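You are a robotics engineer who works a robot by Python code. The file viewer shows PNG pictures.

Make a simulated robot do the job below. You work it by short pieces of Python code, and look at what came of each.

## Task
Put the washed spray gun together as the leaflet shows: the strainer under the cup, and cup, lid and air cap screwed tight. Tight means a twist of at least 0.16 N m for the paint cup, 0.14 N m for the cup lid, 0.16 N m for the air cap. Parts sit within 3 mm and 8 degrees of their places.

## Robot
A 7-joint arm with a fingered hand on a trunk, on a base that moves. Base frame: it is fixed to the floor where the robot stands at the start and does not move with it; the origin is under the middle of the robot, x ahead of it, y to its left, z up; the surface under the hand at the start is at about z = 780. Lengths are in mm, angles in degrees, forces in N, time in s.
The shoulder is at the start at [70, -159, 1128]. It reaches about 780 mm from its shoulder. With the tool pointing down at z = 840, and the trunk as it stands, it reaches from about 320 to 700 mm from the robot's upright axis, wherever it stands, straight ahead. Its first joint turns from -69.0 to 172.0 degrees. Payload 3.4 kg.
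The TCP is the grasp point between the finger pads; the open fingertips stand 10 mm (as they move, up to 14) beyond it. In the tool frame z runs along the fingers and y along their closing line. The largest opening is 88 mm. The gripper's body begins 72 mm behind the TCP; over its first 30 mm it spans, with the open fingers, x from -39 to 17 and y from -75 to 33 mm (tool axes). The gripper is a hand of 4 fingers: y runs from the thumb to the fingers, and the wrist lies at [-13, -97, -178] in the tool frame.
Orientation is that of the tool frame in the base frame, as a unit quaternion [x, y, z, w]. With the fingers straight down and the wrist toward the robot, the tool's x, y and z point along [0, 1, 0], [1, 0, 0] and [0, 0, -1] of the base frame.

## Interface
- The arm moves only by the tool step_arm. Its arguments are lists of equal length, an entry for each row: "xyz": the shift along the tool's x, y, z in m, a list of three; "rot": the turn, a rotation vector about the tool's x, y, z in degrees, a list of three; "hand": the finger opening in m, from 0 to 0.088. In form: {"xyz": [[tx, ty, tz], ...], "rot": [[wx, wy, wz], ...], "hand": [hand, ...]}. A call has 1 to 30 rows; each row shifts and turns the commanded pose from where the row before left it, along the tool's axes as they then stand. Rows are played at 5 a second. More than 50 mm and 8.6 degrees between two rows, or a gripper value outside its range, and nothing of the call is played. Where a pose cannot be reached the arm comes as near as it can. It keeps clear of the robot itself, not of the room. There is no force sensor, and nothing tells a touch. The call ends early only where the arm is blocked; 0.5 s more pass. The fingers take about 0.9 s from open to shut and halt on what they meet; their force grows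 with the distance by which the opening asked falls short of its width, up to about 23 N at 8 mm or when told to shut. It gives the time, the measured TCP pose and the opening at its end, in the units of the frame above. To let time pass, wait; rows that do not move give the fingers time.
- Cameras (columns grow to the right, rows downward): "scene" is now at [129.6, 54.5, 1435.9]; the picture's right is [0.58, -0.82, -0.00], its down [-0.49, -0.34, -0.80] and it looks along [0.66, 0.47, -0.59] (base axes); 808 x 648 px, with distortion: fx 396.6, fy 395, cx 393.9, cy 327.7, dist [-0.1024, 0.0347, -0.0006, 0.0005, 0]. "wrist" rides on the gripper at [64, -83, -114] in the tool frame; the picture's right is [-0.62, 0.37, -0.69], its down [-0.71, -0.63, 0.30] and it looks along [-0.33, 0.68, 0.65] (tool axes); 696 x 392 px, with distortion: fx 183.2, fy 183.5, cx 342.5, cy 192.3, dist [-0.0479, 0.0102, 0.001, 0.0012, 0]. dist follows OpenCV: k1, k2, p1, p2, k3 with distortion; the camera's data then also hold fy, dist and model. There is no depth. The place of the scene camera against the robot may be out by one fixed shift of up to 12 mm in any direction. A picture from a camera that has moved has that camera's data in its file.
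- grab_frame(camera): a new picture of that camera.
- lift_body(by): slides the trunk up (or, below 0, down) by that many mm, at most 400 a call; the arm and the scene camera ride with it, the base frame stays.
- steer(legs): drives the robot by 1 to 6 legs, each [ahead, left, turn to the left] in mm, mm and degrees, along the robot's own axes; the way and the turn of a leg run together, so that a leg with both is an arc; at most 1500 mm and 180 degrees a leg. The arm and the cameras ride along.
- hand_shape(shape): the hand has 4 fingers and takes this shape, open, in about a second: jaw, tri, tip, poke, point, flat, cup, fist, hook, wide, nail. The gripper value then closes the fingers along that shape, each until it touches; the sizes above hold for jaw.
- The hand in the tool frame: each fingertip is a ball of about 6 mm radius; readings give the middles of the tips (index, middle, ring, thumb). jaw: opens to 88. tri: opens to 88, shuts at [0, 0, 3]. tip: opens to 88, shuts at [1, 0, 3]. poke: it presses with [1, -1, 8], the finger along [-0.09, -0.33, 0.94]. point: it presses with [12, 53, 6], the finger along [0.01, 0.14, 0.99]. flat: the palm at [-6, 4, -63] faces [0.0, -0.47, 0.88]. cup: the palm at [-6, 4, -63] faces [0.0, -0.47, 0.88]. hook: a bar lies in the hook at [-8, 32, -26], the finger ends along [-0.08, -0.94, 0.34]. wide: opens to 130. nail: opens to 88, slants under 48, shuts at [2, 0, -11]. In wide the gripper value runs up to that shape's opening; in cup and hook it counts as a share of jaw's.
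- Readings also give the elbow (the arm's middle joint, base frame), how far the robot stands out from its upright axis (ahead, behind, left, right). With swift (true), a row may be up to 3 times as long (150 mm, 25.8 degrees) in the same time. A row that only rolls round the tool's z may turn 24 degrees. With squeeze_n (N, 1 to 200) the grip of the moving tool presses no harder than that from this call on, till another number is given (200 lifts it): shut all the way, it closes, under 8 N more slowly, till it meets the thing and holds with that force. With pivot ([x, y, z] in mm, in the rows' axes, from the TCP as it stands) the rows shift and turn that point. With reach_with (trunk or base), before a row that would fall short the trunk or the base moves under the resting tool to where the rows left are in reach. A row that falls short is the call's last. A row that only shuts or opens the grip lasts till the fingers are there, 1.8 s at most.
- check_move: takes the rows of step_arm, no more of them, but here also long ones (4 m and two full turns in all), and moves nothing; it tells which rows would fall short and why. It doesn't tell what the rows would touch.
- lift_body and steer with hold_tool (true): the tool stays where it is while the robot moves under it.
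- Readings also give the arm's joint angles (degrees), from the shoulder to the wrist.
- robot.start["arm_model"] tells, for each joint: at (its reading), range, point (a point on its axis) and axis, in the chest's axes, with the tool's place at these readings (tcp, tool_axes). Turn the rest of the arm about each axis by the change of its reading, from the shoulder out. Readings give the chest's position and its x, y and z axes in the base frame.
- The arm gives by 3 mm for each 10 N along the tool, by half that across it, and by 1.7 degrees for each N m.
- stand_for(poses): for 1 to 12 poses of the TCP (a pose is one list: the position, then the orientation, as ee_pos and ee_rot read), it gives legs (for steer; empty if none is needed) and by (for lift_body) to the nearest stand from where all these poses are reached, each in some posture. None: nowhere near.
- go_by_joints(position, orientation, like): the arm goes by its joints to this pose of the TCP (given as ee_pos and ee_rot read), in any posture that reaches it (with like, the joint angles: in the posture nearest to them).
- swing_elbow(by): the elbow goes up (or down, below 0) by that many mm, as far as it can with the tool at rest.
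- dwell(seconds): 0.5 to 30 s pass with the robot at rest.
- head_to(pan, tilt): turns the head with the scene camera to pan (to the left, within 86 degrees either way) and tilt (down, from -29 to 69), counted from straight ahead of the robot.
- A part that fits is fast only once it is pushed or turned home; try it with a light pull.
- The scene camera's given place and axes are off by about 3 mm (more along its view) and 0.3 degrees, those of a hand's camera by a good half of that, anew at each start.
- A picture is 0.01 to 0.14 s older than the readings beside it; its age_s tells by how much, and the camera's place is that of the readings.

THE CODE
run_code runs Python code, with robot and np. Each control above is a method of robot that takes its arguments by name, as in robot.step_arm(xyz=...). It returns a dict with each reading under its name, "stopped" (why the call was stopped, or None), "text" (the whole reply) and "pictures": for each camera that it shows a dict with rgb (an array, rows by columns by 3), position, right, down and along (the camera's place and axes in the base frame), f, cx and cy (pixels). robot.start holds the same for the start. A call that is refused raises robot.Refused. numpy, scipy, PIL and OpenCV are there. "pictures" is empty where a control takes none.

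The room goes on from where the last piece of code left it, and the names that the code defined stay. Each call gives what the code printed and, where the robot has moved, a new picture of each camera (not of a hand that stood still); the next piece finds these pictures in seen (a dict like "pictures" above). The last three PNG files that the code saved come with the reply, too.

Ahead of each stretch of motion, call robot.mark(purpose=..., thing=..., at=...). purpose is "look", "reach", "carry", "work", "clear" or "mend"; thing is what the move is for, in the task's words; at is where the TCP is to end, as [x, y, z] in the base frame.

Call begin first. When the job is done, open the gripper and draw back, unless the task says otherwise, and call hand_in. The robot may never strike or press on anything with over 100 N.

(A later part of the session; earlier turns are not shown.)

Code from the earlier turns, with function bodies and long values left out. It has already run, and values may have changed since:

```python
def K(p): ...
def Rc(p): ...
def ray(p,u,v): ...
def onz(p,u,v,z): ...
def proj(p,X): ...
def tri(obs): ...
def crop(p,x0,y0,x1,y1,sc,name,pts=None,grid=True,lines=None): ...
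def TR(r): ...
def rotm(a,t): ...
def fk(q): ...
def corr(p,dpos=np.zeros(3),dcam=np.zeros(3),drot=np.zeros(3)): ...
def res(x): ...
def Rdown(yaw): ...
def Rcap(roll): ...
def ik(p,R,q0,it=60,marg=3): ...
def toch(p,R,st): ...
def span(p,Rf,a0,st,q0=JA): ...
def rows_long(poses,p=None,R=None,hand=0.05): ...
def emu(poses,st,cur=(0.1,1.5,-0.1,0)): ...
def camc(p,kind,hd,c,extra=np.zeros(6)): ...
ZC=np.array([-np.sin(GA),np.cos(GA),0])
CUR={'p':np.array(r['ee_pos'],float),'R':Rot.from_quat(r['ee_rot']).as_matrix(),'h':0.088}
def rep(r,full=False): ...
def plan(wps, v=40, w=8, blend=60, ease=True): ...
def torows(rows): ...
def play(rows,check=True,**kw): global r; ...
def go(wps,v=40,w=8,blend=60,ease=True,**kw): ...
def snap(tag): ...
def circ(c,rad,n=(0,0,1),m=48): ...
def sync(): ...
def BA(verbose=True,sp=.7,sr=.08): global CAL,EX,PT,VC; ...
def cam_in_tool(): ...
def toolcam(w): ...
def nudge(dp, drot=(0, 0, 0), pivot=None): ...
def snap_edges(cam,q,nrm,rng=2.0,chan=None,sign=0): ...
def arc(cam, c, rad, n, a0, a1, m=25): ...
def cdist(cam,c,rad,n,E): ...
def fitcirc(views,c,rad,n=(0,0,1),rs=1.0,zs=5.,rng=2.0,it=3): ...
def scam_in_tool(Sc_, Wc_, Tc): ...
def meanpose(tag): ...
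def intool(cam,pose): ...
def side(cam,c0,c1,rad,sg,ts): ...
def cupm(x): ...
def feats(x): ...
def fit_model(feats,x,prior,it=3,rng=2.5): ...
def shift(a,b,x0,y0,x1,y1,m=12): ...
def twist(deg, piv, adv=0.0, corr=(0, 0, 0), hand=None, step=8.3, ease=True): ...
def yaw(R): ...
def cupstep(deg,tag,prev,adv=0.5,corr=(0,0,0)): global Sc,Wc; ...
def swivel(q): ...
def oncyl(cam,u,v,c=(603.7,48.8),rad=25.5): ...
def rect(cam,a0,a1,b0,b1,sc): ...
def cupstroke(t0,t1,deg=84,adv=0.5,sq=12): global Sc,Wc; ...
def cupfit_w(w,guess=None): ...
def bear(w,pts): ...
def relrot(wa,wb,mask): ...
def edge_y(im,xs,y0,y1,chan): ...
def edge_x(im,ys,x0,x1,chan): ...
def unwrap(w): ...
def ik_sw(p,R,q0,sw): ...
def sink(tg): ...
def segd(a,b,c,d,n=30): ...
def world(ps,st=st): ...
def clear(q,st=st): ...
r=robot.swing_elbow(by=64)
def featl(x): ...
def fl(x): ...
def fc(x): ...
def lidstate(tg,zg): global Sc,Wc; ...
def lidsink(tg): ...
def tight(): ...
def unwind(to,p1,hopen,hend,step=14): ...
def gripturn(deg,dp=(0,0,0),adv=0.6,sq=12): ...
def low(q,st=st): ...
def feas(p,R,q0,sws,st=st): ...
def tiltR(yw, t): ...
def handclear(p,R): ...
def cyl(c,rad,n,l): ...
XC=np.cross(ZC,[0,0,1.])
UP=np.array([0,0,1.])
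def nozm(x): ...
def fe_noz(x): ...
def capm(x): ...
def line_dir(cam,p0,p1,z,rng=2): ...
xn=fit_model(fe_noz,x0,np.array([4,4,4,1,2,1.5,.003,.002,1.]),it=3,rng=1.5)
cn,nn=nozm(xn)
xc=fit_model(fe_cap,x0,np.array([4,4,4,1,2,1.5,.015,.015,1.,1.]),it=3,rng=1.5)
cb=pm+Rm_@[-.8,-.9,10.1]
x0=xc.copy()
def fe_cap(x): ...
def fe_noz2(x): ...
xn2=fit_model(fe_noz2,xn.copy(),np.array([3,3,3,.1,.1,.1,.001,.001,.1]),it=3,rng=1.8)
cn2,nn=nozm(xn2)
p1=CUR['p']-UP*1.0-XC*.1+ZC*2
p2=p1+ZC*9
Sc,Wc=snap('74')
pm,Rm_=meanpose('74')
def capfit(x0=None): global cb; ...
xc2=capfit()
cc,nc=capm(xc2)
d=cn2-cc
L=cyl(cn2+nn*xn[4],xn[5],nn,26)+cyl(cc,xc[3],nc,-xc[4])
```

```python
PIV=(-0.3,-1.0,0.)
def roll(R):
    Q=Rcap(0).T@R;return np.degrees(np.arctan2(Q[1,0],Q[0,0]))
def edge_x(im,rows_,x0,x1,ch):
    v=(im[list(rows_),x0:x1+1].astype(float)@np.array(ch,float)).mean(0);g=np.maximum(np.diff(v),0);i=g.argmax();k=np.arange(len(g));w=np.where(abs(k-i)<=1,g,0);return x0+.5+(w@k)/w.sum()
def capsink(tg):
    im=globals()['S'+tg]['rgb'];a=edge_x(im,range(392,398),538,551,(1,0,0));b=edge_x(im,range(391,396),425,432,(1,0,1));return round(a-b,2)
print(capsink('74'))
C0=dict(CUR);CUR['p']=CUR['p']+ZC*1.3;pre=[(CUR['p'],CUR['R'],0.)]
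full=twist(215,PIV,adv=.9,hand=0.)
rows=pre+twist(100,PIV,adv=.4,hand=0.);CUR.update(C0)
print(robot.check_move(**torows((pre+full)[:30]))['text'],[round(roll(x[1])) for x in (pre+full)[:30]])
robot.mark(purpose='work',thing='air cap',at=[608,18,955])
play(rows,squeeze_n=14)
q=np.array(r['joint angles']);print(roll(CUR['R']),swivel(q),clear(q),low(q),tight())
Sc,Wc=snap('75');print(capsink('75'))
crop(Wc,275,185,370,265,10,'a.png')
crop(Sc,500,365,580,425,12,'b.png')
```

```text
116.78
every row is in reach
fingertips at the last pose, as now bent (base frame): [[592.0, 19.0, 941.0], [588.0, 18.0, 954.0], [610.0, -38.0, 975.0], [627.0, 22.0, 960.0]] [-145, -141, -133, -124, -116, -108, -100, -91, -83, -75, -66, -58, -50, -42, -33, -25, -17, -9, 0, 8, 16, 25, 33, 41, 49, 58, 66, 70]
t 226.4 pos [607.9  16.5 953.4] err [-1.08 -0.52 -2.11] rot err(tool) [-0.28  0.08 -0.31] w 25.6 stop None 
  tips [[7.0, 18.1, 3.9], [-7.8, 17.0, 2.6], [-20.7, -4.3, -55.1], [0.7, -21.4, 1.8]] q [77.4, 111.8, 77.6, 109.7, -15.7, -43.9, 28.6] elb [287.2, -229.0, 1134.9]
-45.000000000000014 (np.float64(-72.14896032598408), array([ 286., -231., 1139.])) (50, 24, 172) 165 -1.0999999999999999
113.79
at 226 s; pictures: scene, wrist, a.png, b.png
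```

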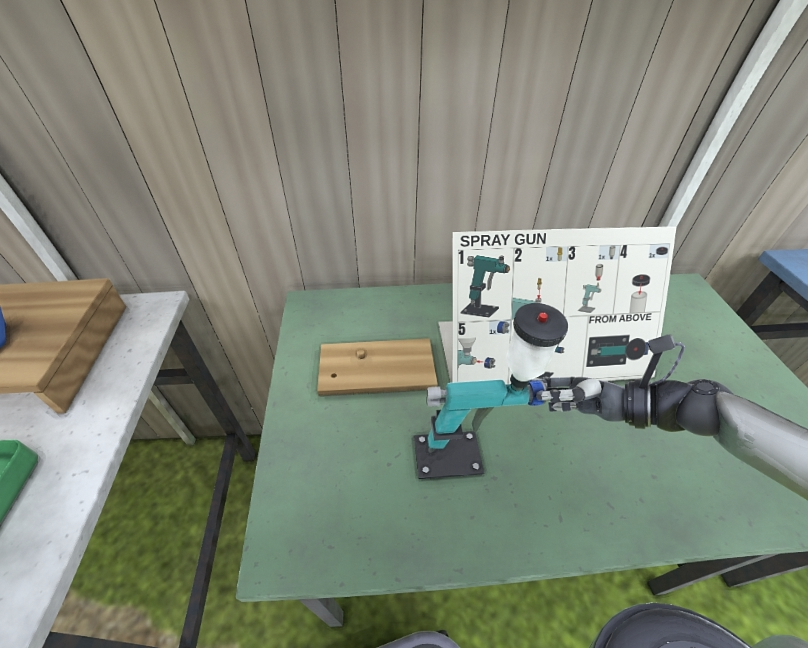

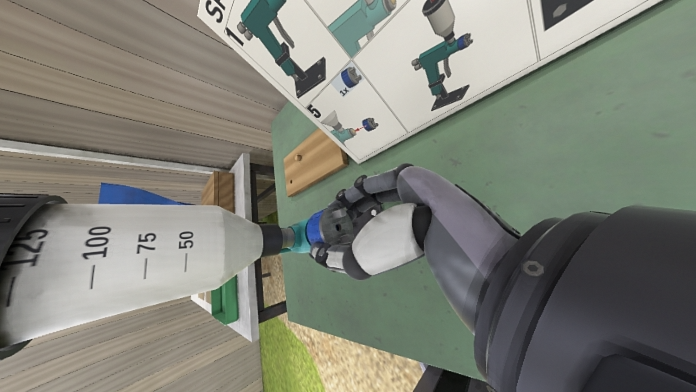

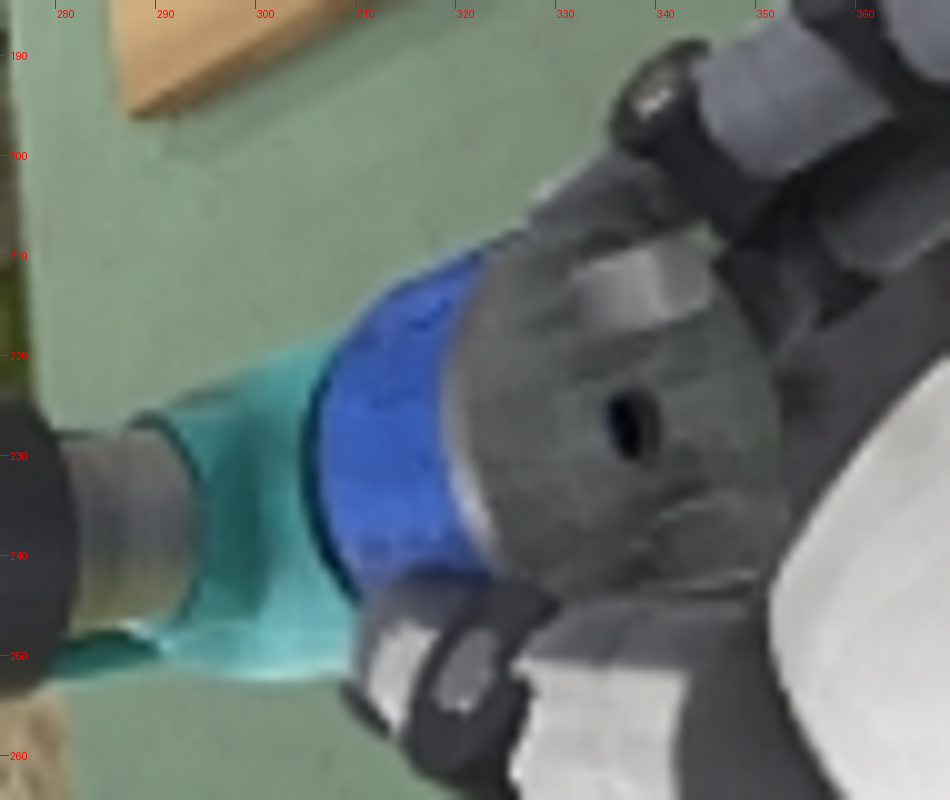

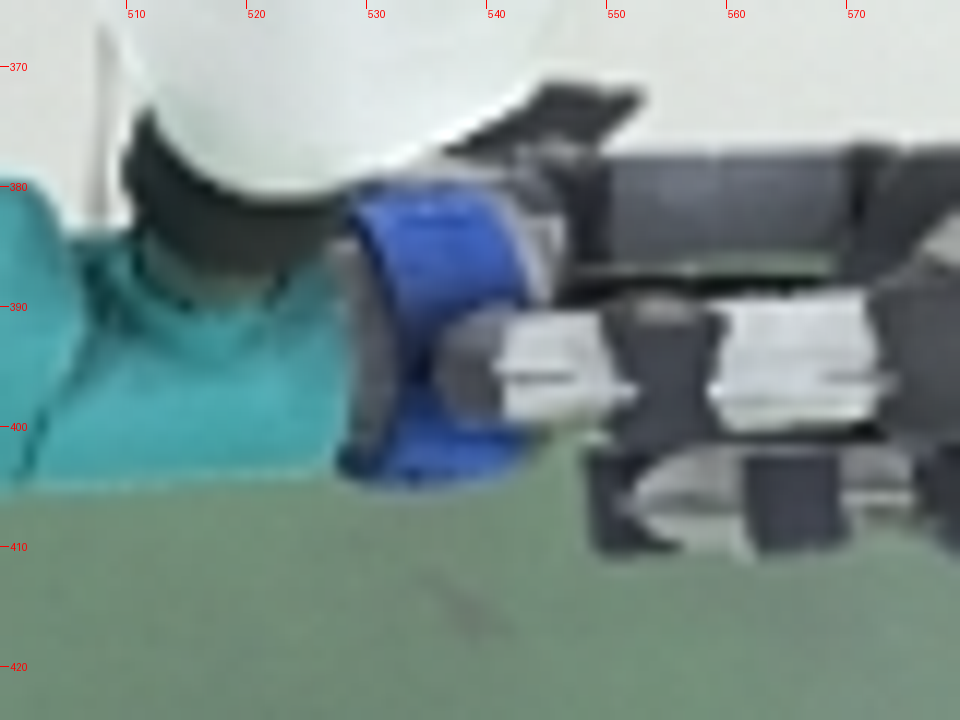

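```python
robot.mark(purpose='work',thing='air cap',at=[608,19,955])
play(twist(112,PIV,adv=1.5,hand=0.,corr=XC*.3+UP*.6),squeeze_n=14)
q=np.array(r['joint angles']);print(roll(CUR['R']),swivel(q),clear(q),low(q),tight())
Sc,Wc=snap('76');print(capsink('76'))
crop(Wc,275,185,370,265,10,'a.png')
crop(Sc,500,365,580,425,12,'b.png')
```

```text
t 229.8 pos [605.3  15.6 955.1] err [-2.09 -2.74 -0.84] rot err(tool) [ 0.05  0.16 -0.18] w 25.8 stop None 
  tips [[7.0, 18.1, 3.9], [-7.8, 17.0, 2.6], [-20.7, -4.3, -55.1], [0.2, -22.1, 1.2]] q [58.6, 78.9, 104.9, 69.4, -23.8, -113.4, 135.5] elb [431.6, -172.9, 1090.9]
66.99999999999999 (np.float64(-80.17245383496272), array([ 426., -175., 1092.])) (46, 21, 67) 125 -0.5999999999999999
116.01
at 230 s; pictures: scene, wrist, a.png, b.png
```

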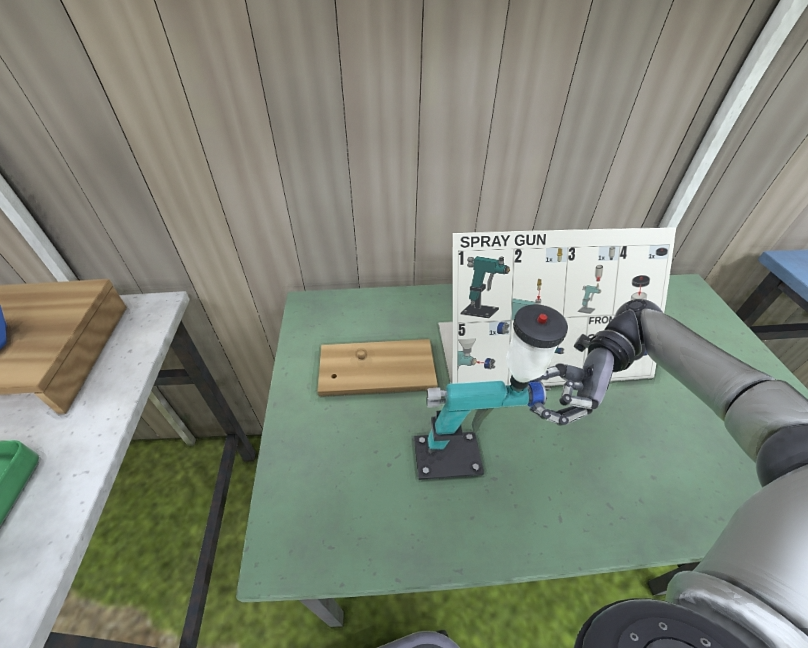

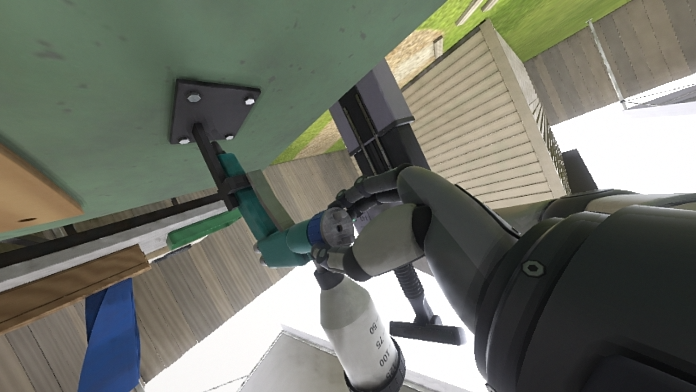

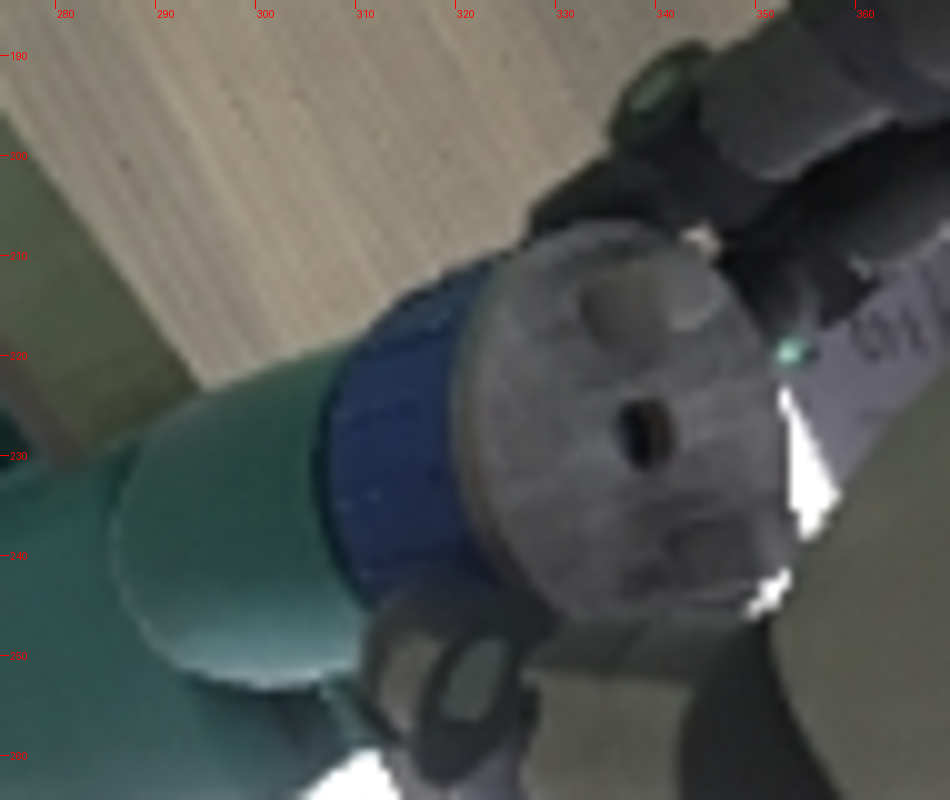

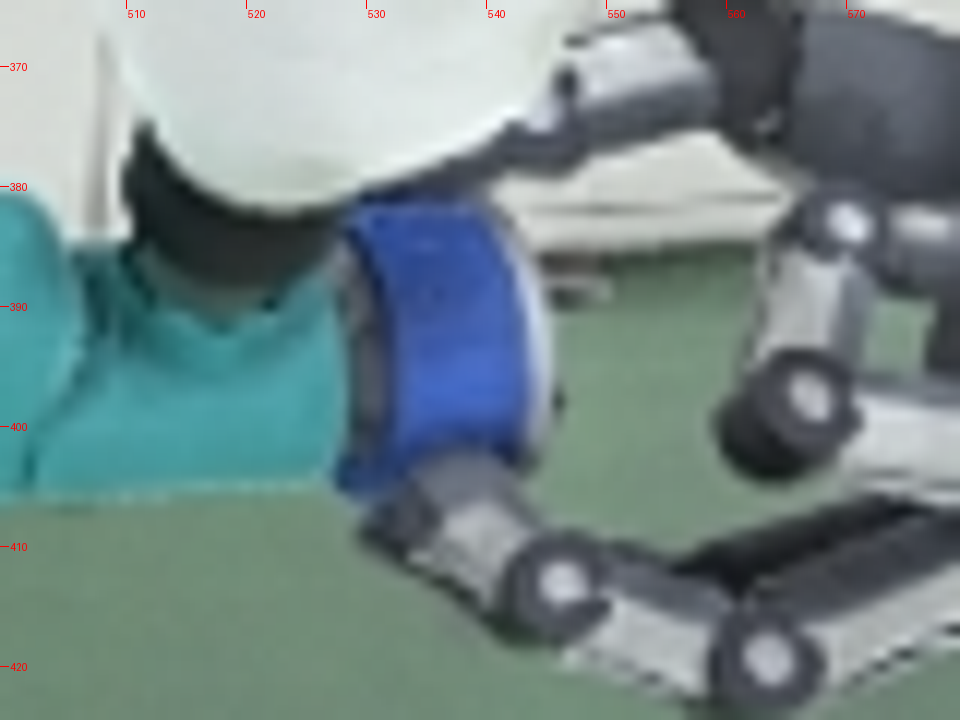

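```python
robot.mark(purpose='work',thing='air cap',at=[607,13,955])
P_in=CUR['p'].copy()
go([(CUR['p']-ZC*5.5,CUR['R'],0.)],v=4,squeeze_n=14)
Sc,Wc=snap('77');print(capsink('77'))
crop(Wc,275,185,370,265,10,'a.png')
crop(Sc,500,365,580,425,12,'b.png')
```

```text
t 230.8 pos [606.   15.7 954.9] err [-2.03  2.82 -1.04] rot err(tool) [-0.1   0.06  0.  ] w 25.5 stop None 
  tips [[7.0, 18.1, 3.9], [-8.3, 17.1, 3.0], [-20.7, -4.3, -55.1], [0.2, -22.1, 1.2]] q [58.7, 78.7, 104.8, 68.6, -23.9, -114.1, 135.2] elb [430.9, -173.1, 1090.7]
115.69
at 231 s; pictures: scene, wrist, a.png, b.png
```

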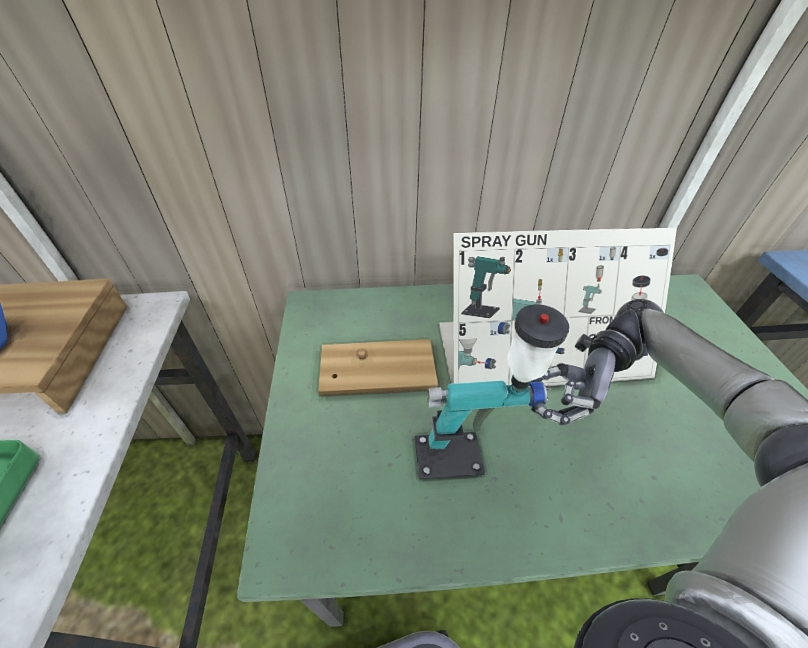

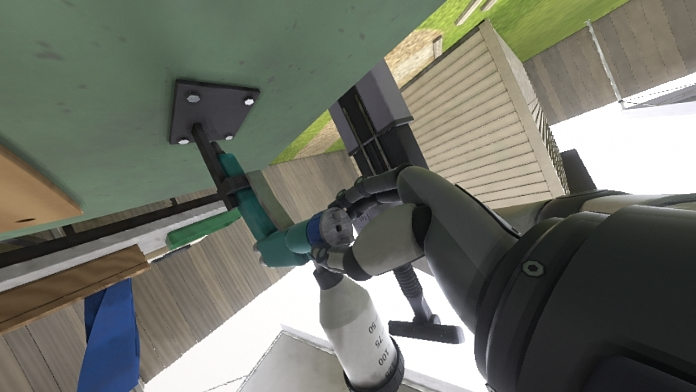

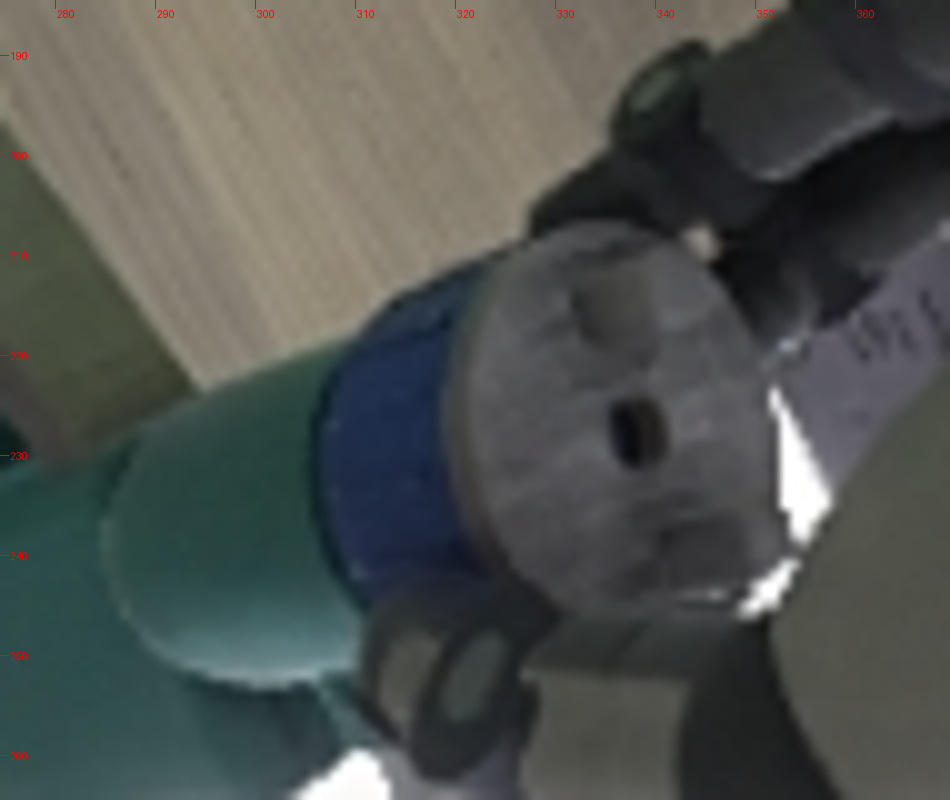

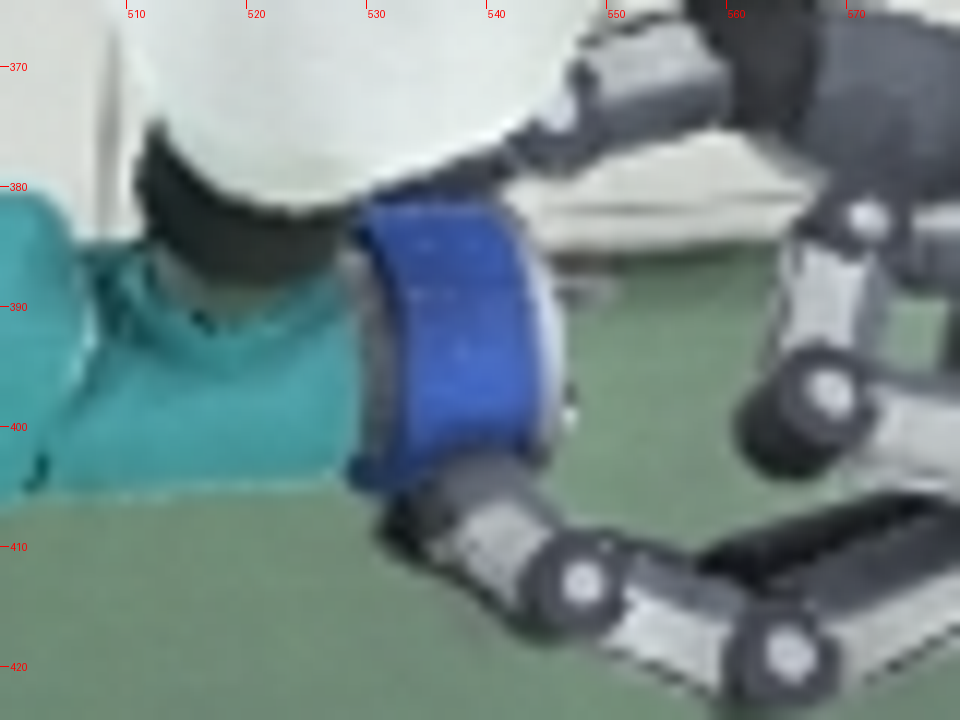

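```python
C_G=np.array([608.7,14.6,956.8])+Rcap(-145)@np.array(PIV)   # cap axis point, commanded, at the start of a stroke
def back(to,cg,hopen=0.052,step=14):
    r0=roll(CUR['R']);d=to-r0;n=int(np.ceil(abs(d)/step))+1;w=np.array([min(1,(k+1)*.5,(n-k)*.4) for k in range(n)]);f=np.cumsum(w)/w.sum()
    p0=CUR['p'].copy();p1=cg-Rcap(to)@np.array(PIV)
    rows=[(p0,CUR['R'],hopen-.004)]+[(p0+(p1-p0)*min(1,k*1.5),Rcap(r0+d*k),hopen if i<n-3 else hopen-.006) for i,k in enumerate(f)]
    return play(rows)
robot.mark(purpose='reach',thing='air cap',at=[608,15,955])
back(-145,C_G)
q=np.array(r['joint angles']);print(roll(CUR['R']),swivel(q),clear(q),low(q))
Sc,Wc=snap('78');print(capsink('78'));T=toolcam(W78)
crop(Wc,275,185,370,275,10,'a.png',lines=[circ(np.array(Wc['position'])*0+meanpose('78')[0]+CUR['R']@[-.3,-1,-8.7],16.6,CUR['R'][:,2])])
crop(Sc,500,360,590,425,11,'b.png')
```

```text
t 235.7 pos [608.9  15.1 955.3] err [ 0.2  0.5 -1.5] rot err(tool) [-0.01  0.19  0.04] w 45.0 stop None 
  tips [[6.9, 28.6, 2.6], [-6.8, 28.8, 3.0], [-20.7, -5.2, -45.6], [0.8, -29.3, 2.3]] q [155.0, 125.5, 12.7, 83.8, 5.1, -78.6, -77.0] elb [309.4, -180.6, 974.6]
-145.0 (np.float64(-102.18664977050072), array([ 306., -182.,  973.])) (58, 27, 137) 42
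115.83
at 236 s; pictures: scene, wrist, a.png, b.png
```

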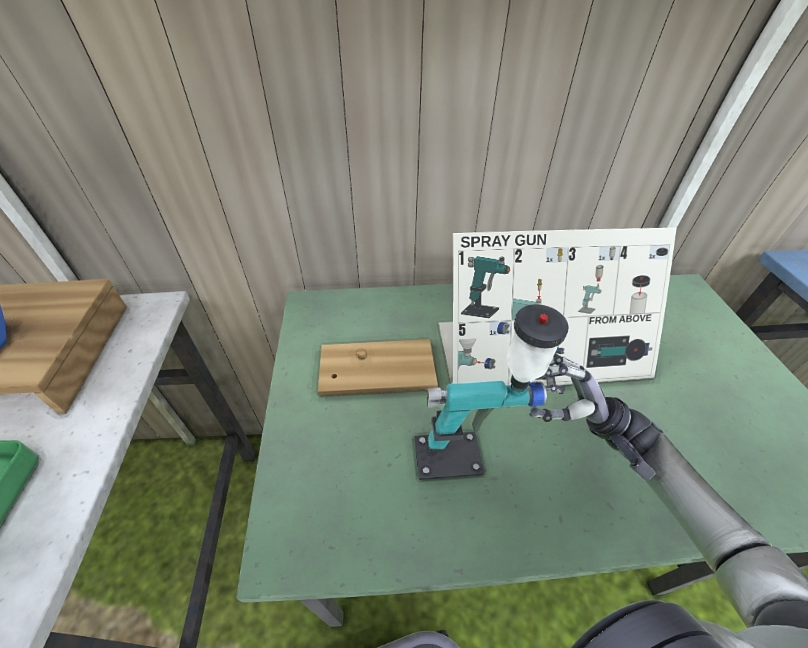

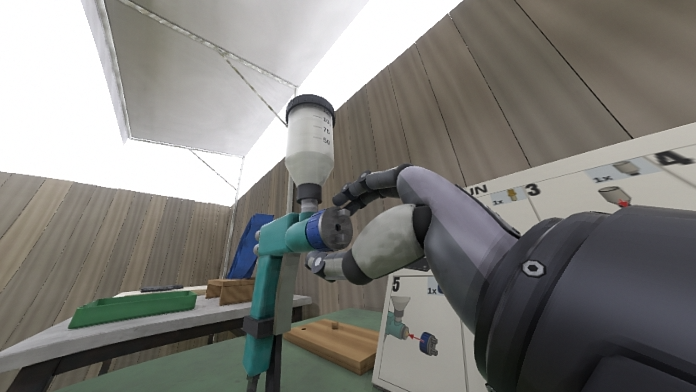

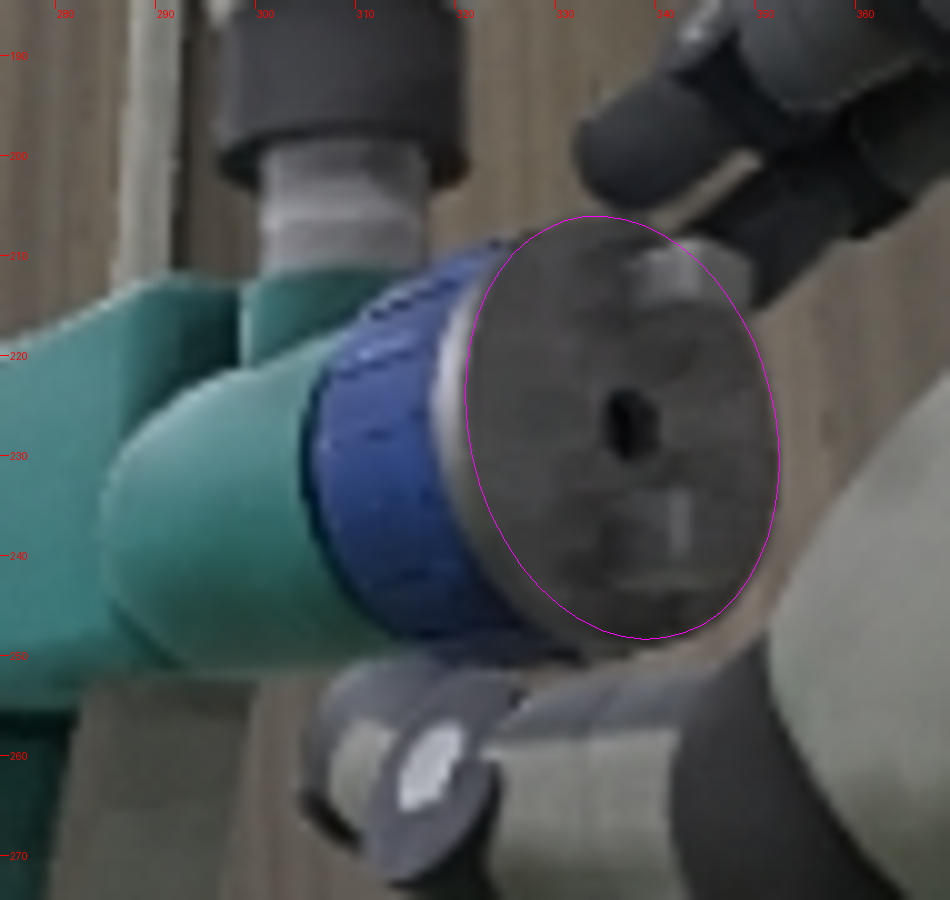

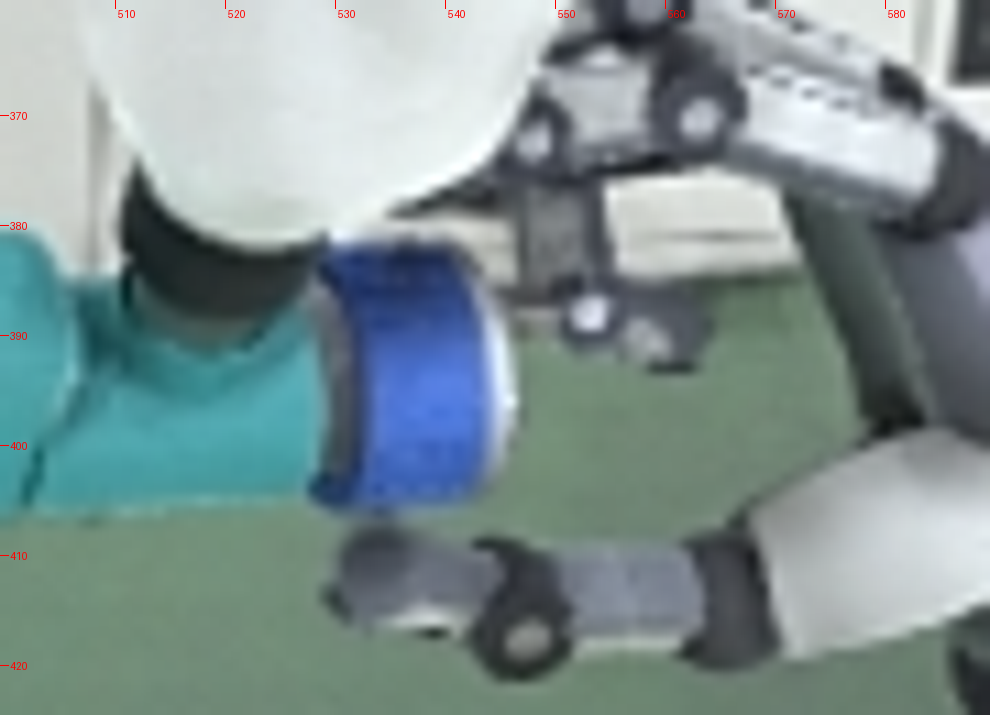

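```python
def stroke(deg=212,sq=18,tag=None):
    robot.mark(purpose='work',thing='air cap',at=[float(v) for v in CUR['p'].round()])
    rows=[(CUR['p'],CUR['R'],0.)]+twist(deg,PIV,adv=1.5*deg/360,hand=0.,corr=(XC*.3+UP*.3)*deg/212)
    play(rows,squeeze_n=sq);q=np.array(r['joint angles']);print('roll',round(roll(CUR['R'])),'sw',round(swivel(q)[0]),clear(q),'tight',round(tight(),2))
    Sc,Wc=snap(tag);print('sink',capsink(tag))
    crop(Wc,275,185,370,275,8,'a.png');crop(Sc,500,360,590,425,9,'b.png')
stroke(tag='79')
```

```text
t 242.4 pos [606.1  16.6 954.5] err [-1.67  1.22 -0.94] rot err(tool) [-0.2  -0.06 -0.36] w 23.3 stop None 
  tips [[6.4, 16.7, 3.1], [-8.0, 17.0, 2.7], [-20.4, -3.8, -55.9], [0.1, -20.3, 2.0]] q [60.6, 79.2, 103.1, 69.5, -23.5, -113.8, 135.5] elb [429.2, -173.7, 1087.1]
roll 67 sw -80 (46, 23, 69) tight -0.9
sink 115.88
at 242 s; pictures: scene, wrist, a.png, b.png
```

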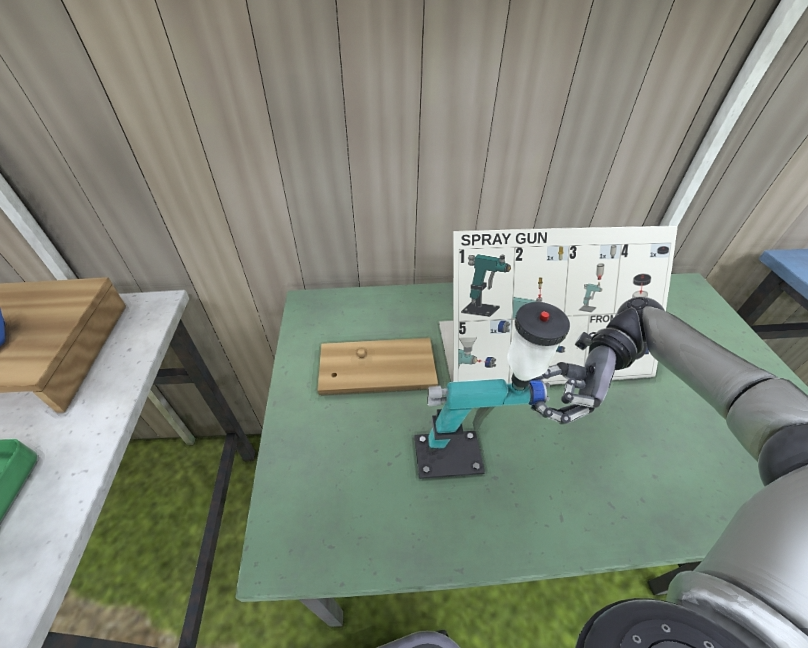

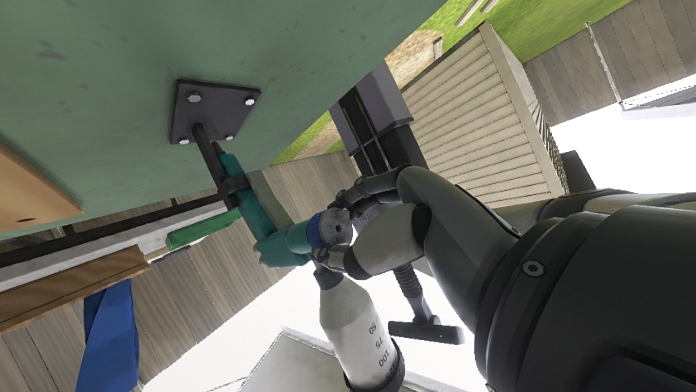

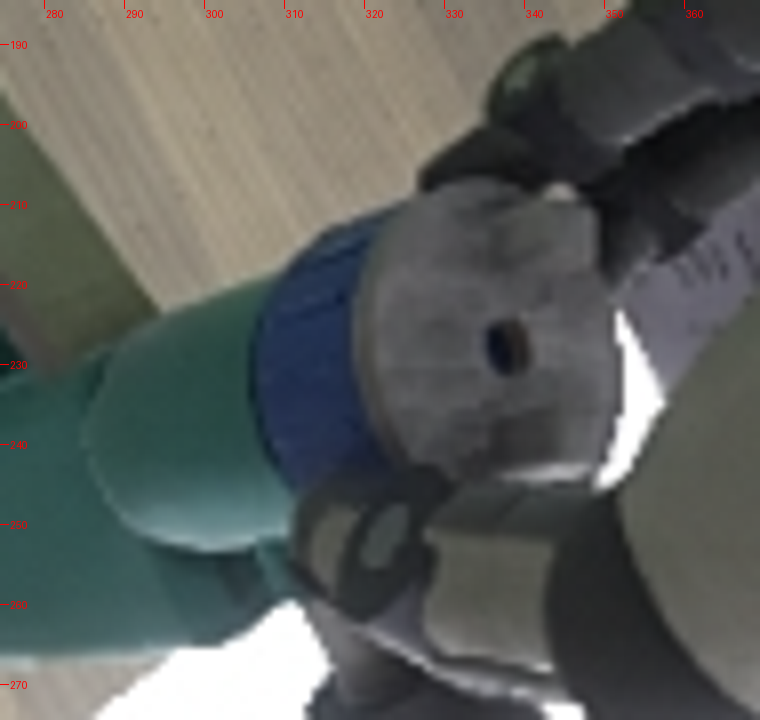

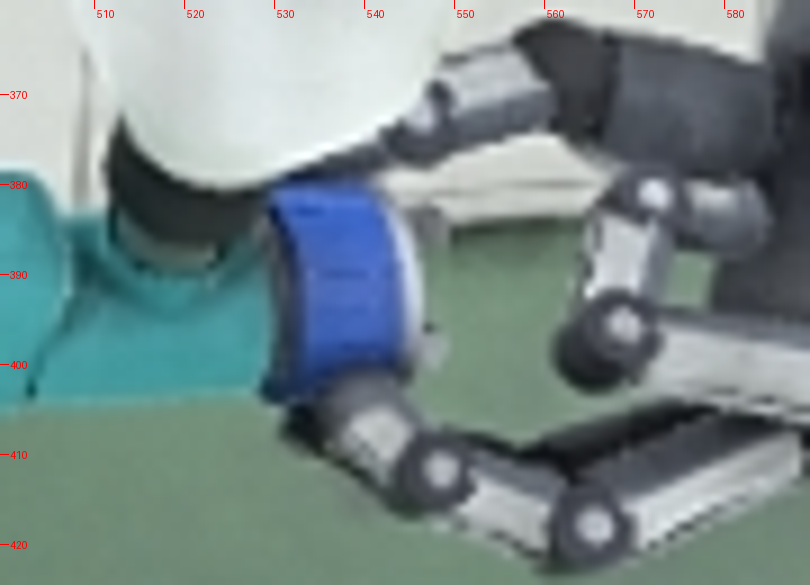

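```python
def capsink(tg):
    im=globals()['S'+tg]['rgb'];y0=int(round(edge_y(im,range(505,520),398,411,(1,0,-1))))
    rs=range(y0-11,y0-6);return round(edge_x(im,rs,538,549,(1,0,0))-edge_x(im,rs,524,533,(0,-1,0)),2)
print([(t,capsink(t)) for t in ['74','76','77','78','79']])
C_G=C_G+ZC*0.9
robot.mark(purpose='reach',thing='air cap',at=[608,16,955])
back(-145,C_G)
Sc,Wc=snap('80');print(capsink('80'));crop(Wc,275,185,370,275,8,'c.png')
stroke(tag='81')
```

```text
[('74', np.float64(15.31)), ('76', np.float64(15.36)), ('77', np.float64(15.0)), ('78', np.float64(14.8)), ('79', np.float64(14.57))]
t 247.3 pos [608.3  14.3 955. ] err [-0.29 -1.19 -1.8 ] rot err(tool) [-0.2   0.07 -0.32] w 45.5 stop None 
  tips [[7.2, 29.2, 4.7], [-7.1, 28.9, 2.8], [-20.9, -6.4, -47.4], [-0.2, -29.8, 2.8]] q [153.1, 122.0, 10.6, 84.3, 9.8, -78.8, -80.5] elb [313.9, -190.1, 984.4]
14.75
t 254.2 pos [606.4  16.1 956.6] err [-1.27 -0.17  1.16] rot err(tool) [-0.03 -0.27 -0.13] w 23.2 stop None 
  tips [[6.7, 17.9, 3.1], [-6.9, 17.6, 3.5], [-21.7, -3.7, -54.6], [0.2, -20.8, 2.1]] q [55.9, 78.7, 108.8, 69.1, -24.2, -114.3, 136.3] elb [430.2, -175.6, 1088.5]
roll 67 sw -81 (47, 23, 68) tight -0.3
sink 13.99
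at 254 s; pictures: scene, wrist, c.png, a.png, b.png
```

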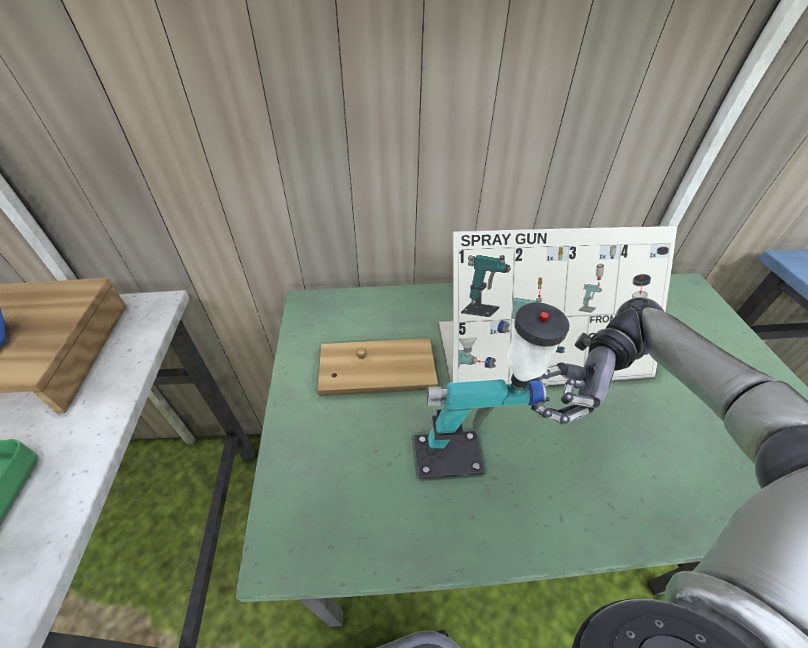

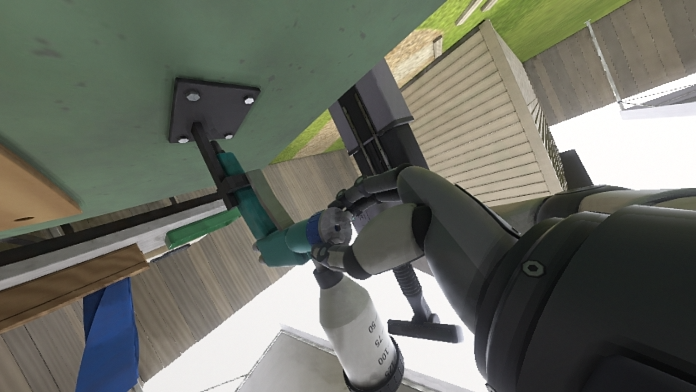

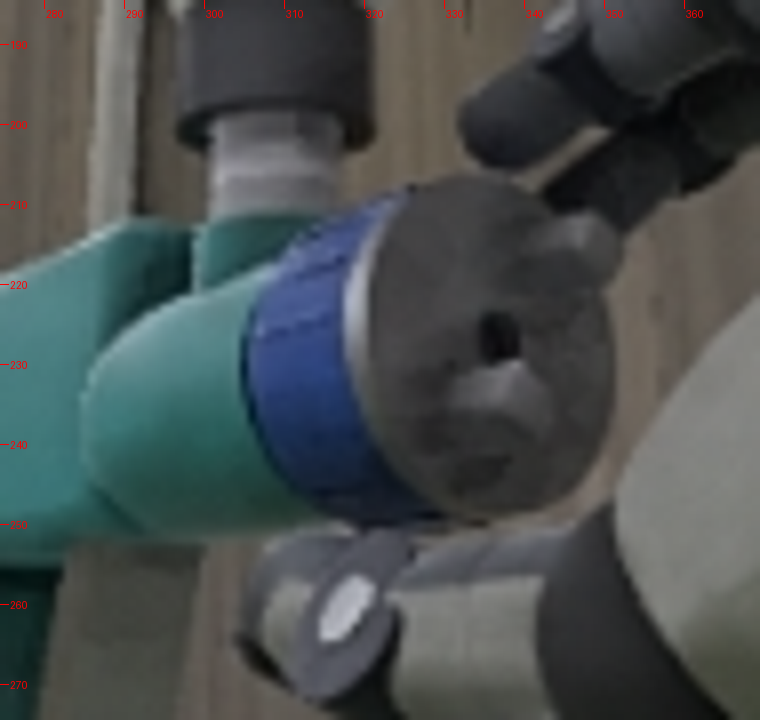

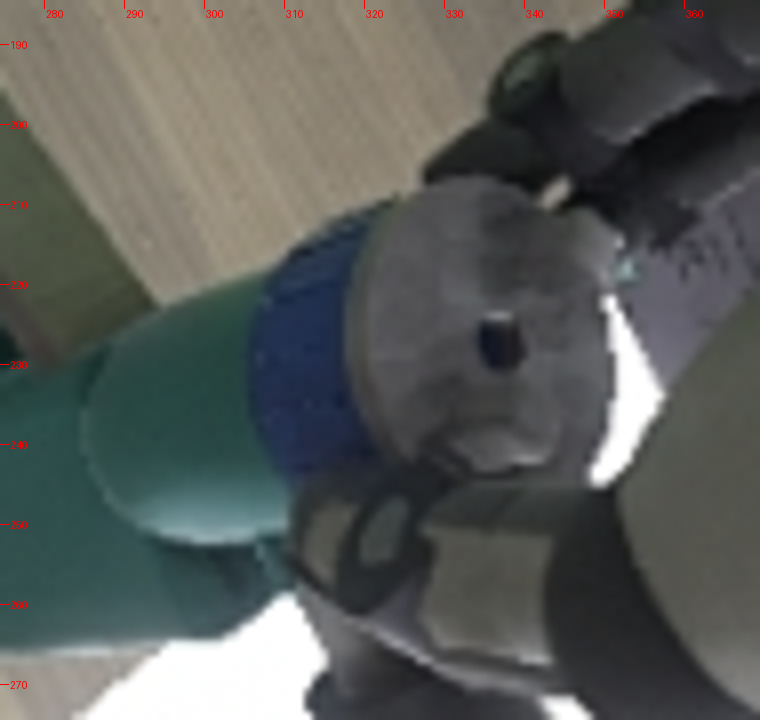

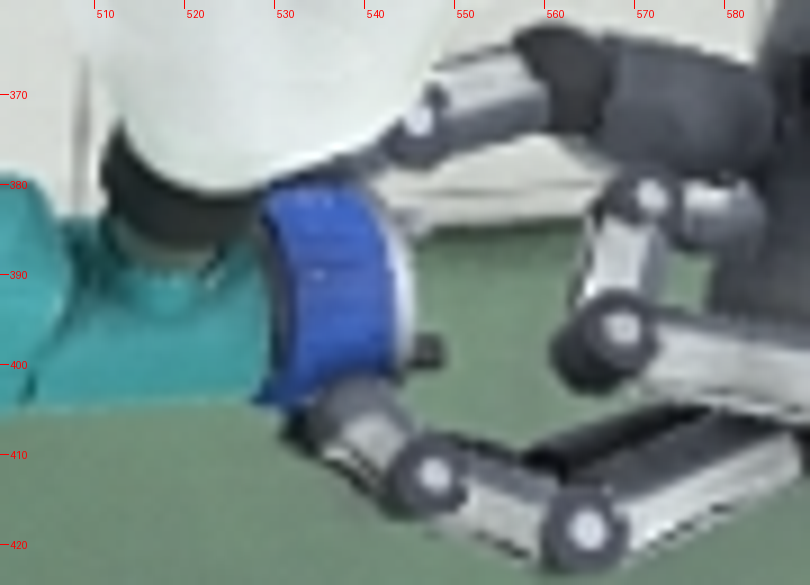

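```python
C_G=C_G+ZC*1.3
robot.mark(purpose='reach',thing='air cap',at=[608,17,955])
back(-145,C_G)
Sc,Wc=snap('82');print(capsink('82'));crop(Wc,275,185,370,275,8,'c.png')
stroke(tag='83')
```

```text
t 259.1 pos [607.7  15.6 955.1] err [-0.74 -1.18 -1.7 ] rot err(tool) [-0.12  0.05 -0.29] w 45.2 stop None 
  tips [[6.5, 28.9, 2.8], [-6.2, 28.7, 3.0], [-21.1, -5.7, -46.6], [0.3, -29.4, 2.6]] q [151.6, 118.1, 7.7, 84.6, 14.9, -79.5, -84.4] elb [322.7, -196.6, 1000.0]
13.86
t 266.1 pos [606.7  15.8 954.9] err [-0.81 -1.77 -0.54] rot err(tool) [-0.16  0.1  -0.04] w 23.0 stop None 
  tips [[6.5, 17.9, 4.4], [-6.3, 17.8, 2.8], [-21.4, -3.9, -54.6], [-0.6, -21.0, 2.8]] q [56.4, 79.0, 108.6, 69.4, -24.2, -114.3, 136.6] elb [427.6, -173.5, 1086.1]
roll 67 sw -82 (47, 24, 69) tight 0.7
sink 13.53
at 266 s; pictures: scene, wrist, c.png, a.png, b.png
```

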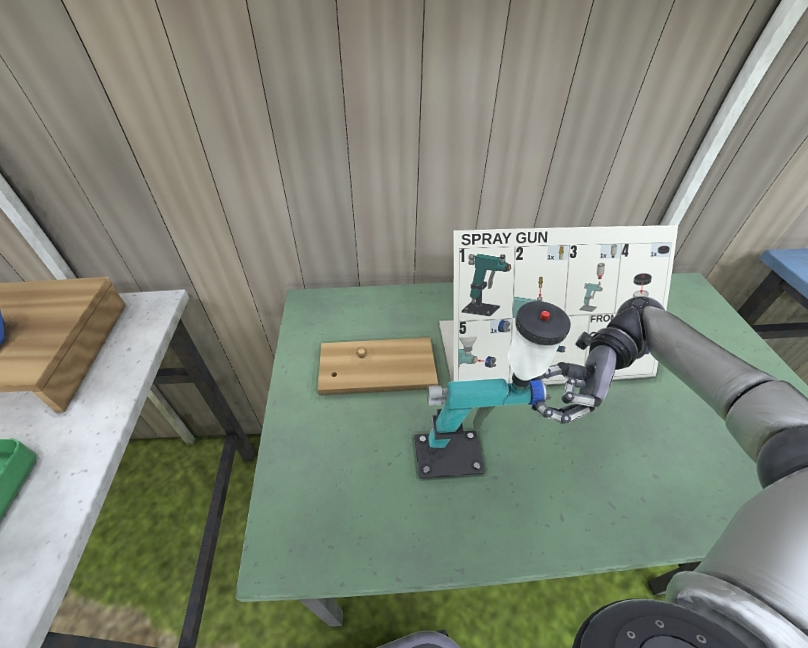

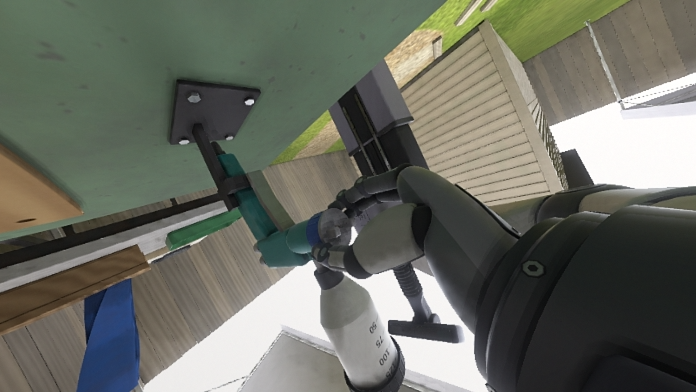

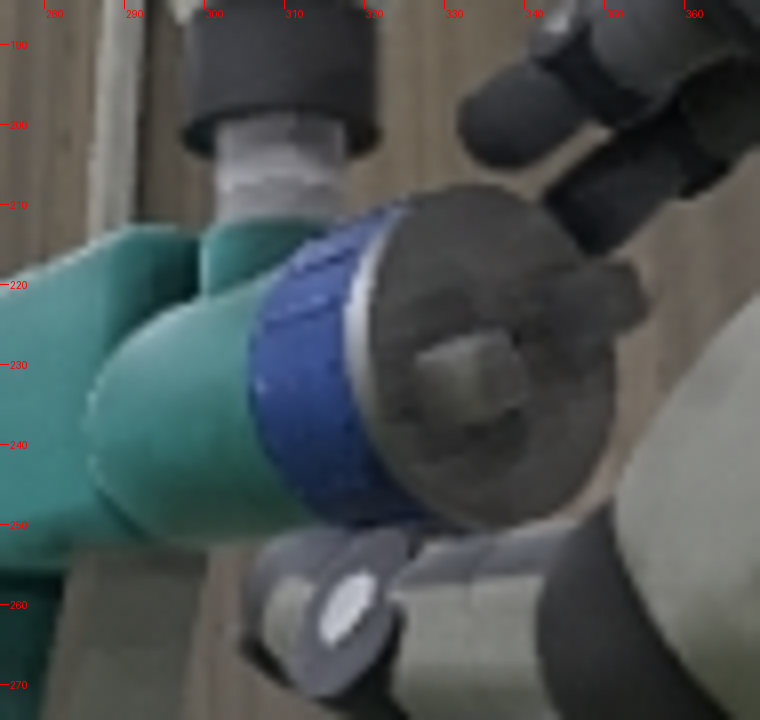

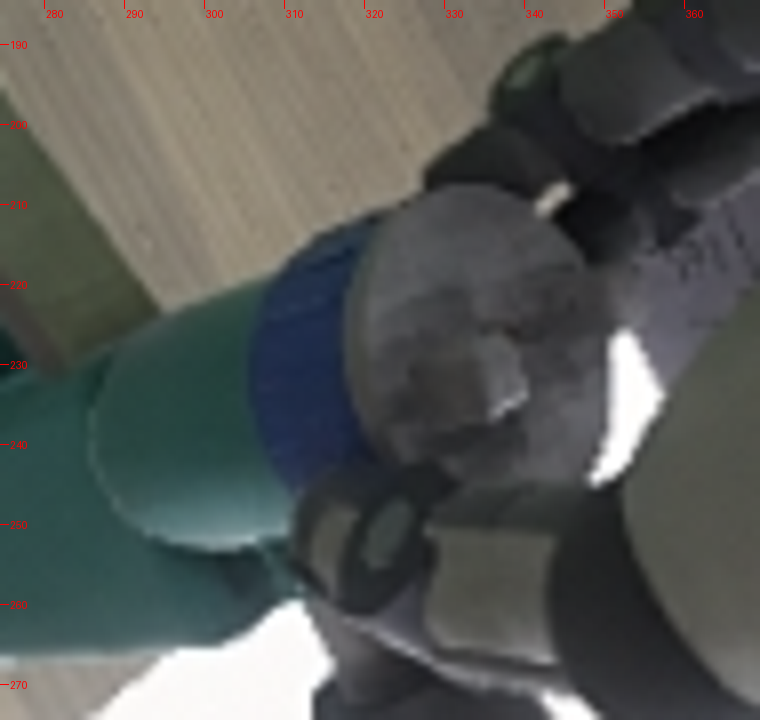

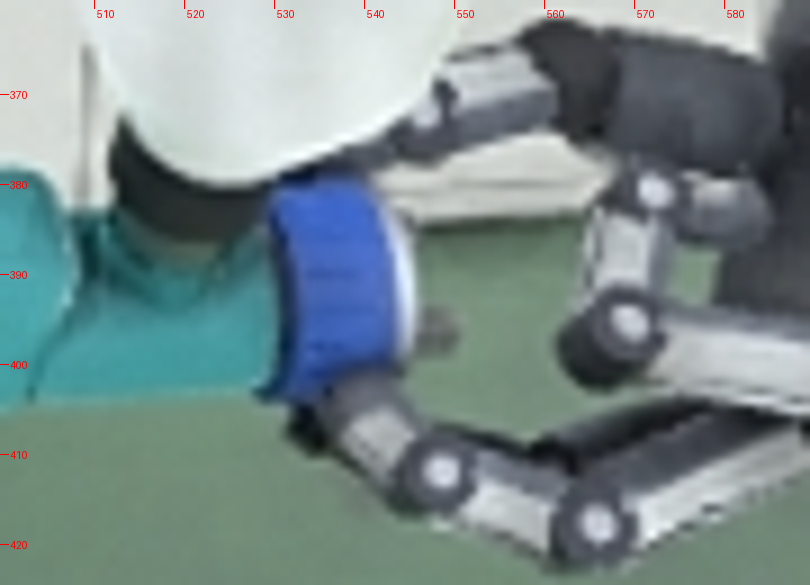

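```python
C_G=C_G+ZC*1.3-UP*.4+XC*.3
robot.mark(purpose='reach',thing='air cap',at=[608,18,955])
back(-145,C_G)
Sc,Wc=snap('84');print(capsink('84'));crop(Wc,275,185,370,275,8,'c.png')
stroke(tag='85')
```

```text
t 271.1 pos [607.   16.  955.8] err [-1.59 -2.11 -0.6 ] rot err(tool) [-0.08 -0.05 -0.24] w 45.1 stop None 
  tips [[6.9, 28.4, 3.8], [-7.3, 28.8, 4.2], [-21.5, -5.5, -46.7], [0.6, -28.9, 3.2]] q [149.5, 112.7, 4.1, 85.1, 21.6, -80.8, -89.3] elb [329.4, -201.5, 1019.5]
13.65
t 278.1 pos [606.7  15.8 954. ] err [-0.96 -3.09 -1.04] rot err(tool) [-0.07  0.24 -0.03] w 23.6 stop None 
  tips [[7.0, 16.9, 2.7], [-7.5, 17.7, 2.6], [-21.0, -3.1, -55.1], [-1.7, -21.0, 2.7]] q [52.5, 78.6, 113.3, 69.3, -25.1, -114.4, 137.1] elb [426.6, -171.8, 1083.4]
roll 67 sw -83 (47, 23, 68) tight 1.45
sink 12.9
at 278 s; pictures: scene, wrist, c.png, a.png, b.png
```

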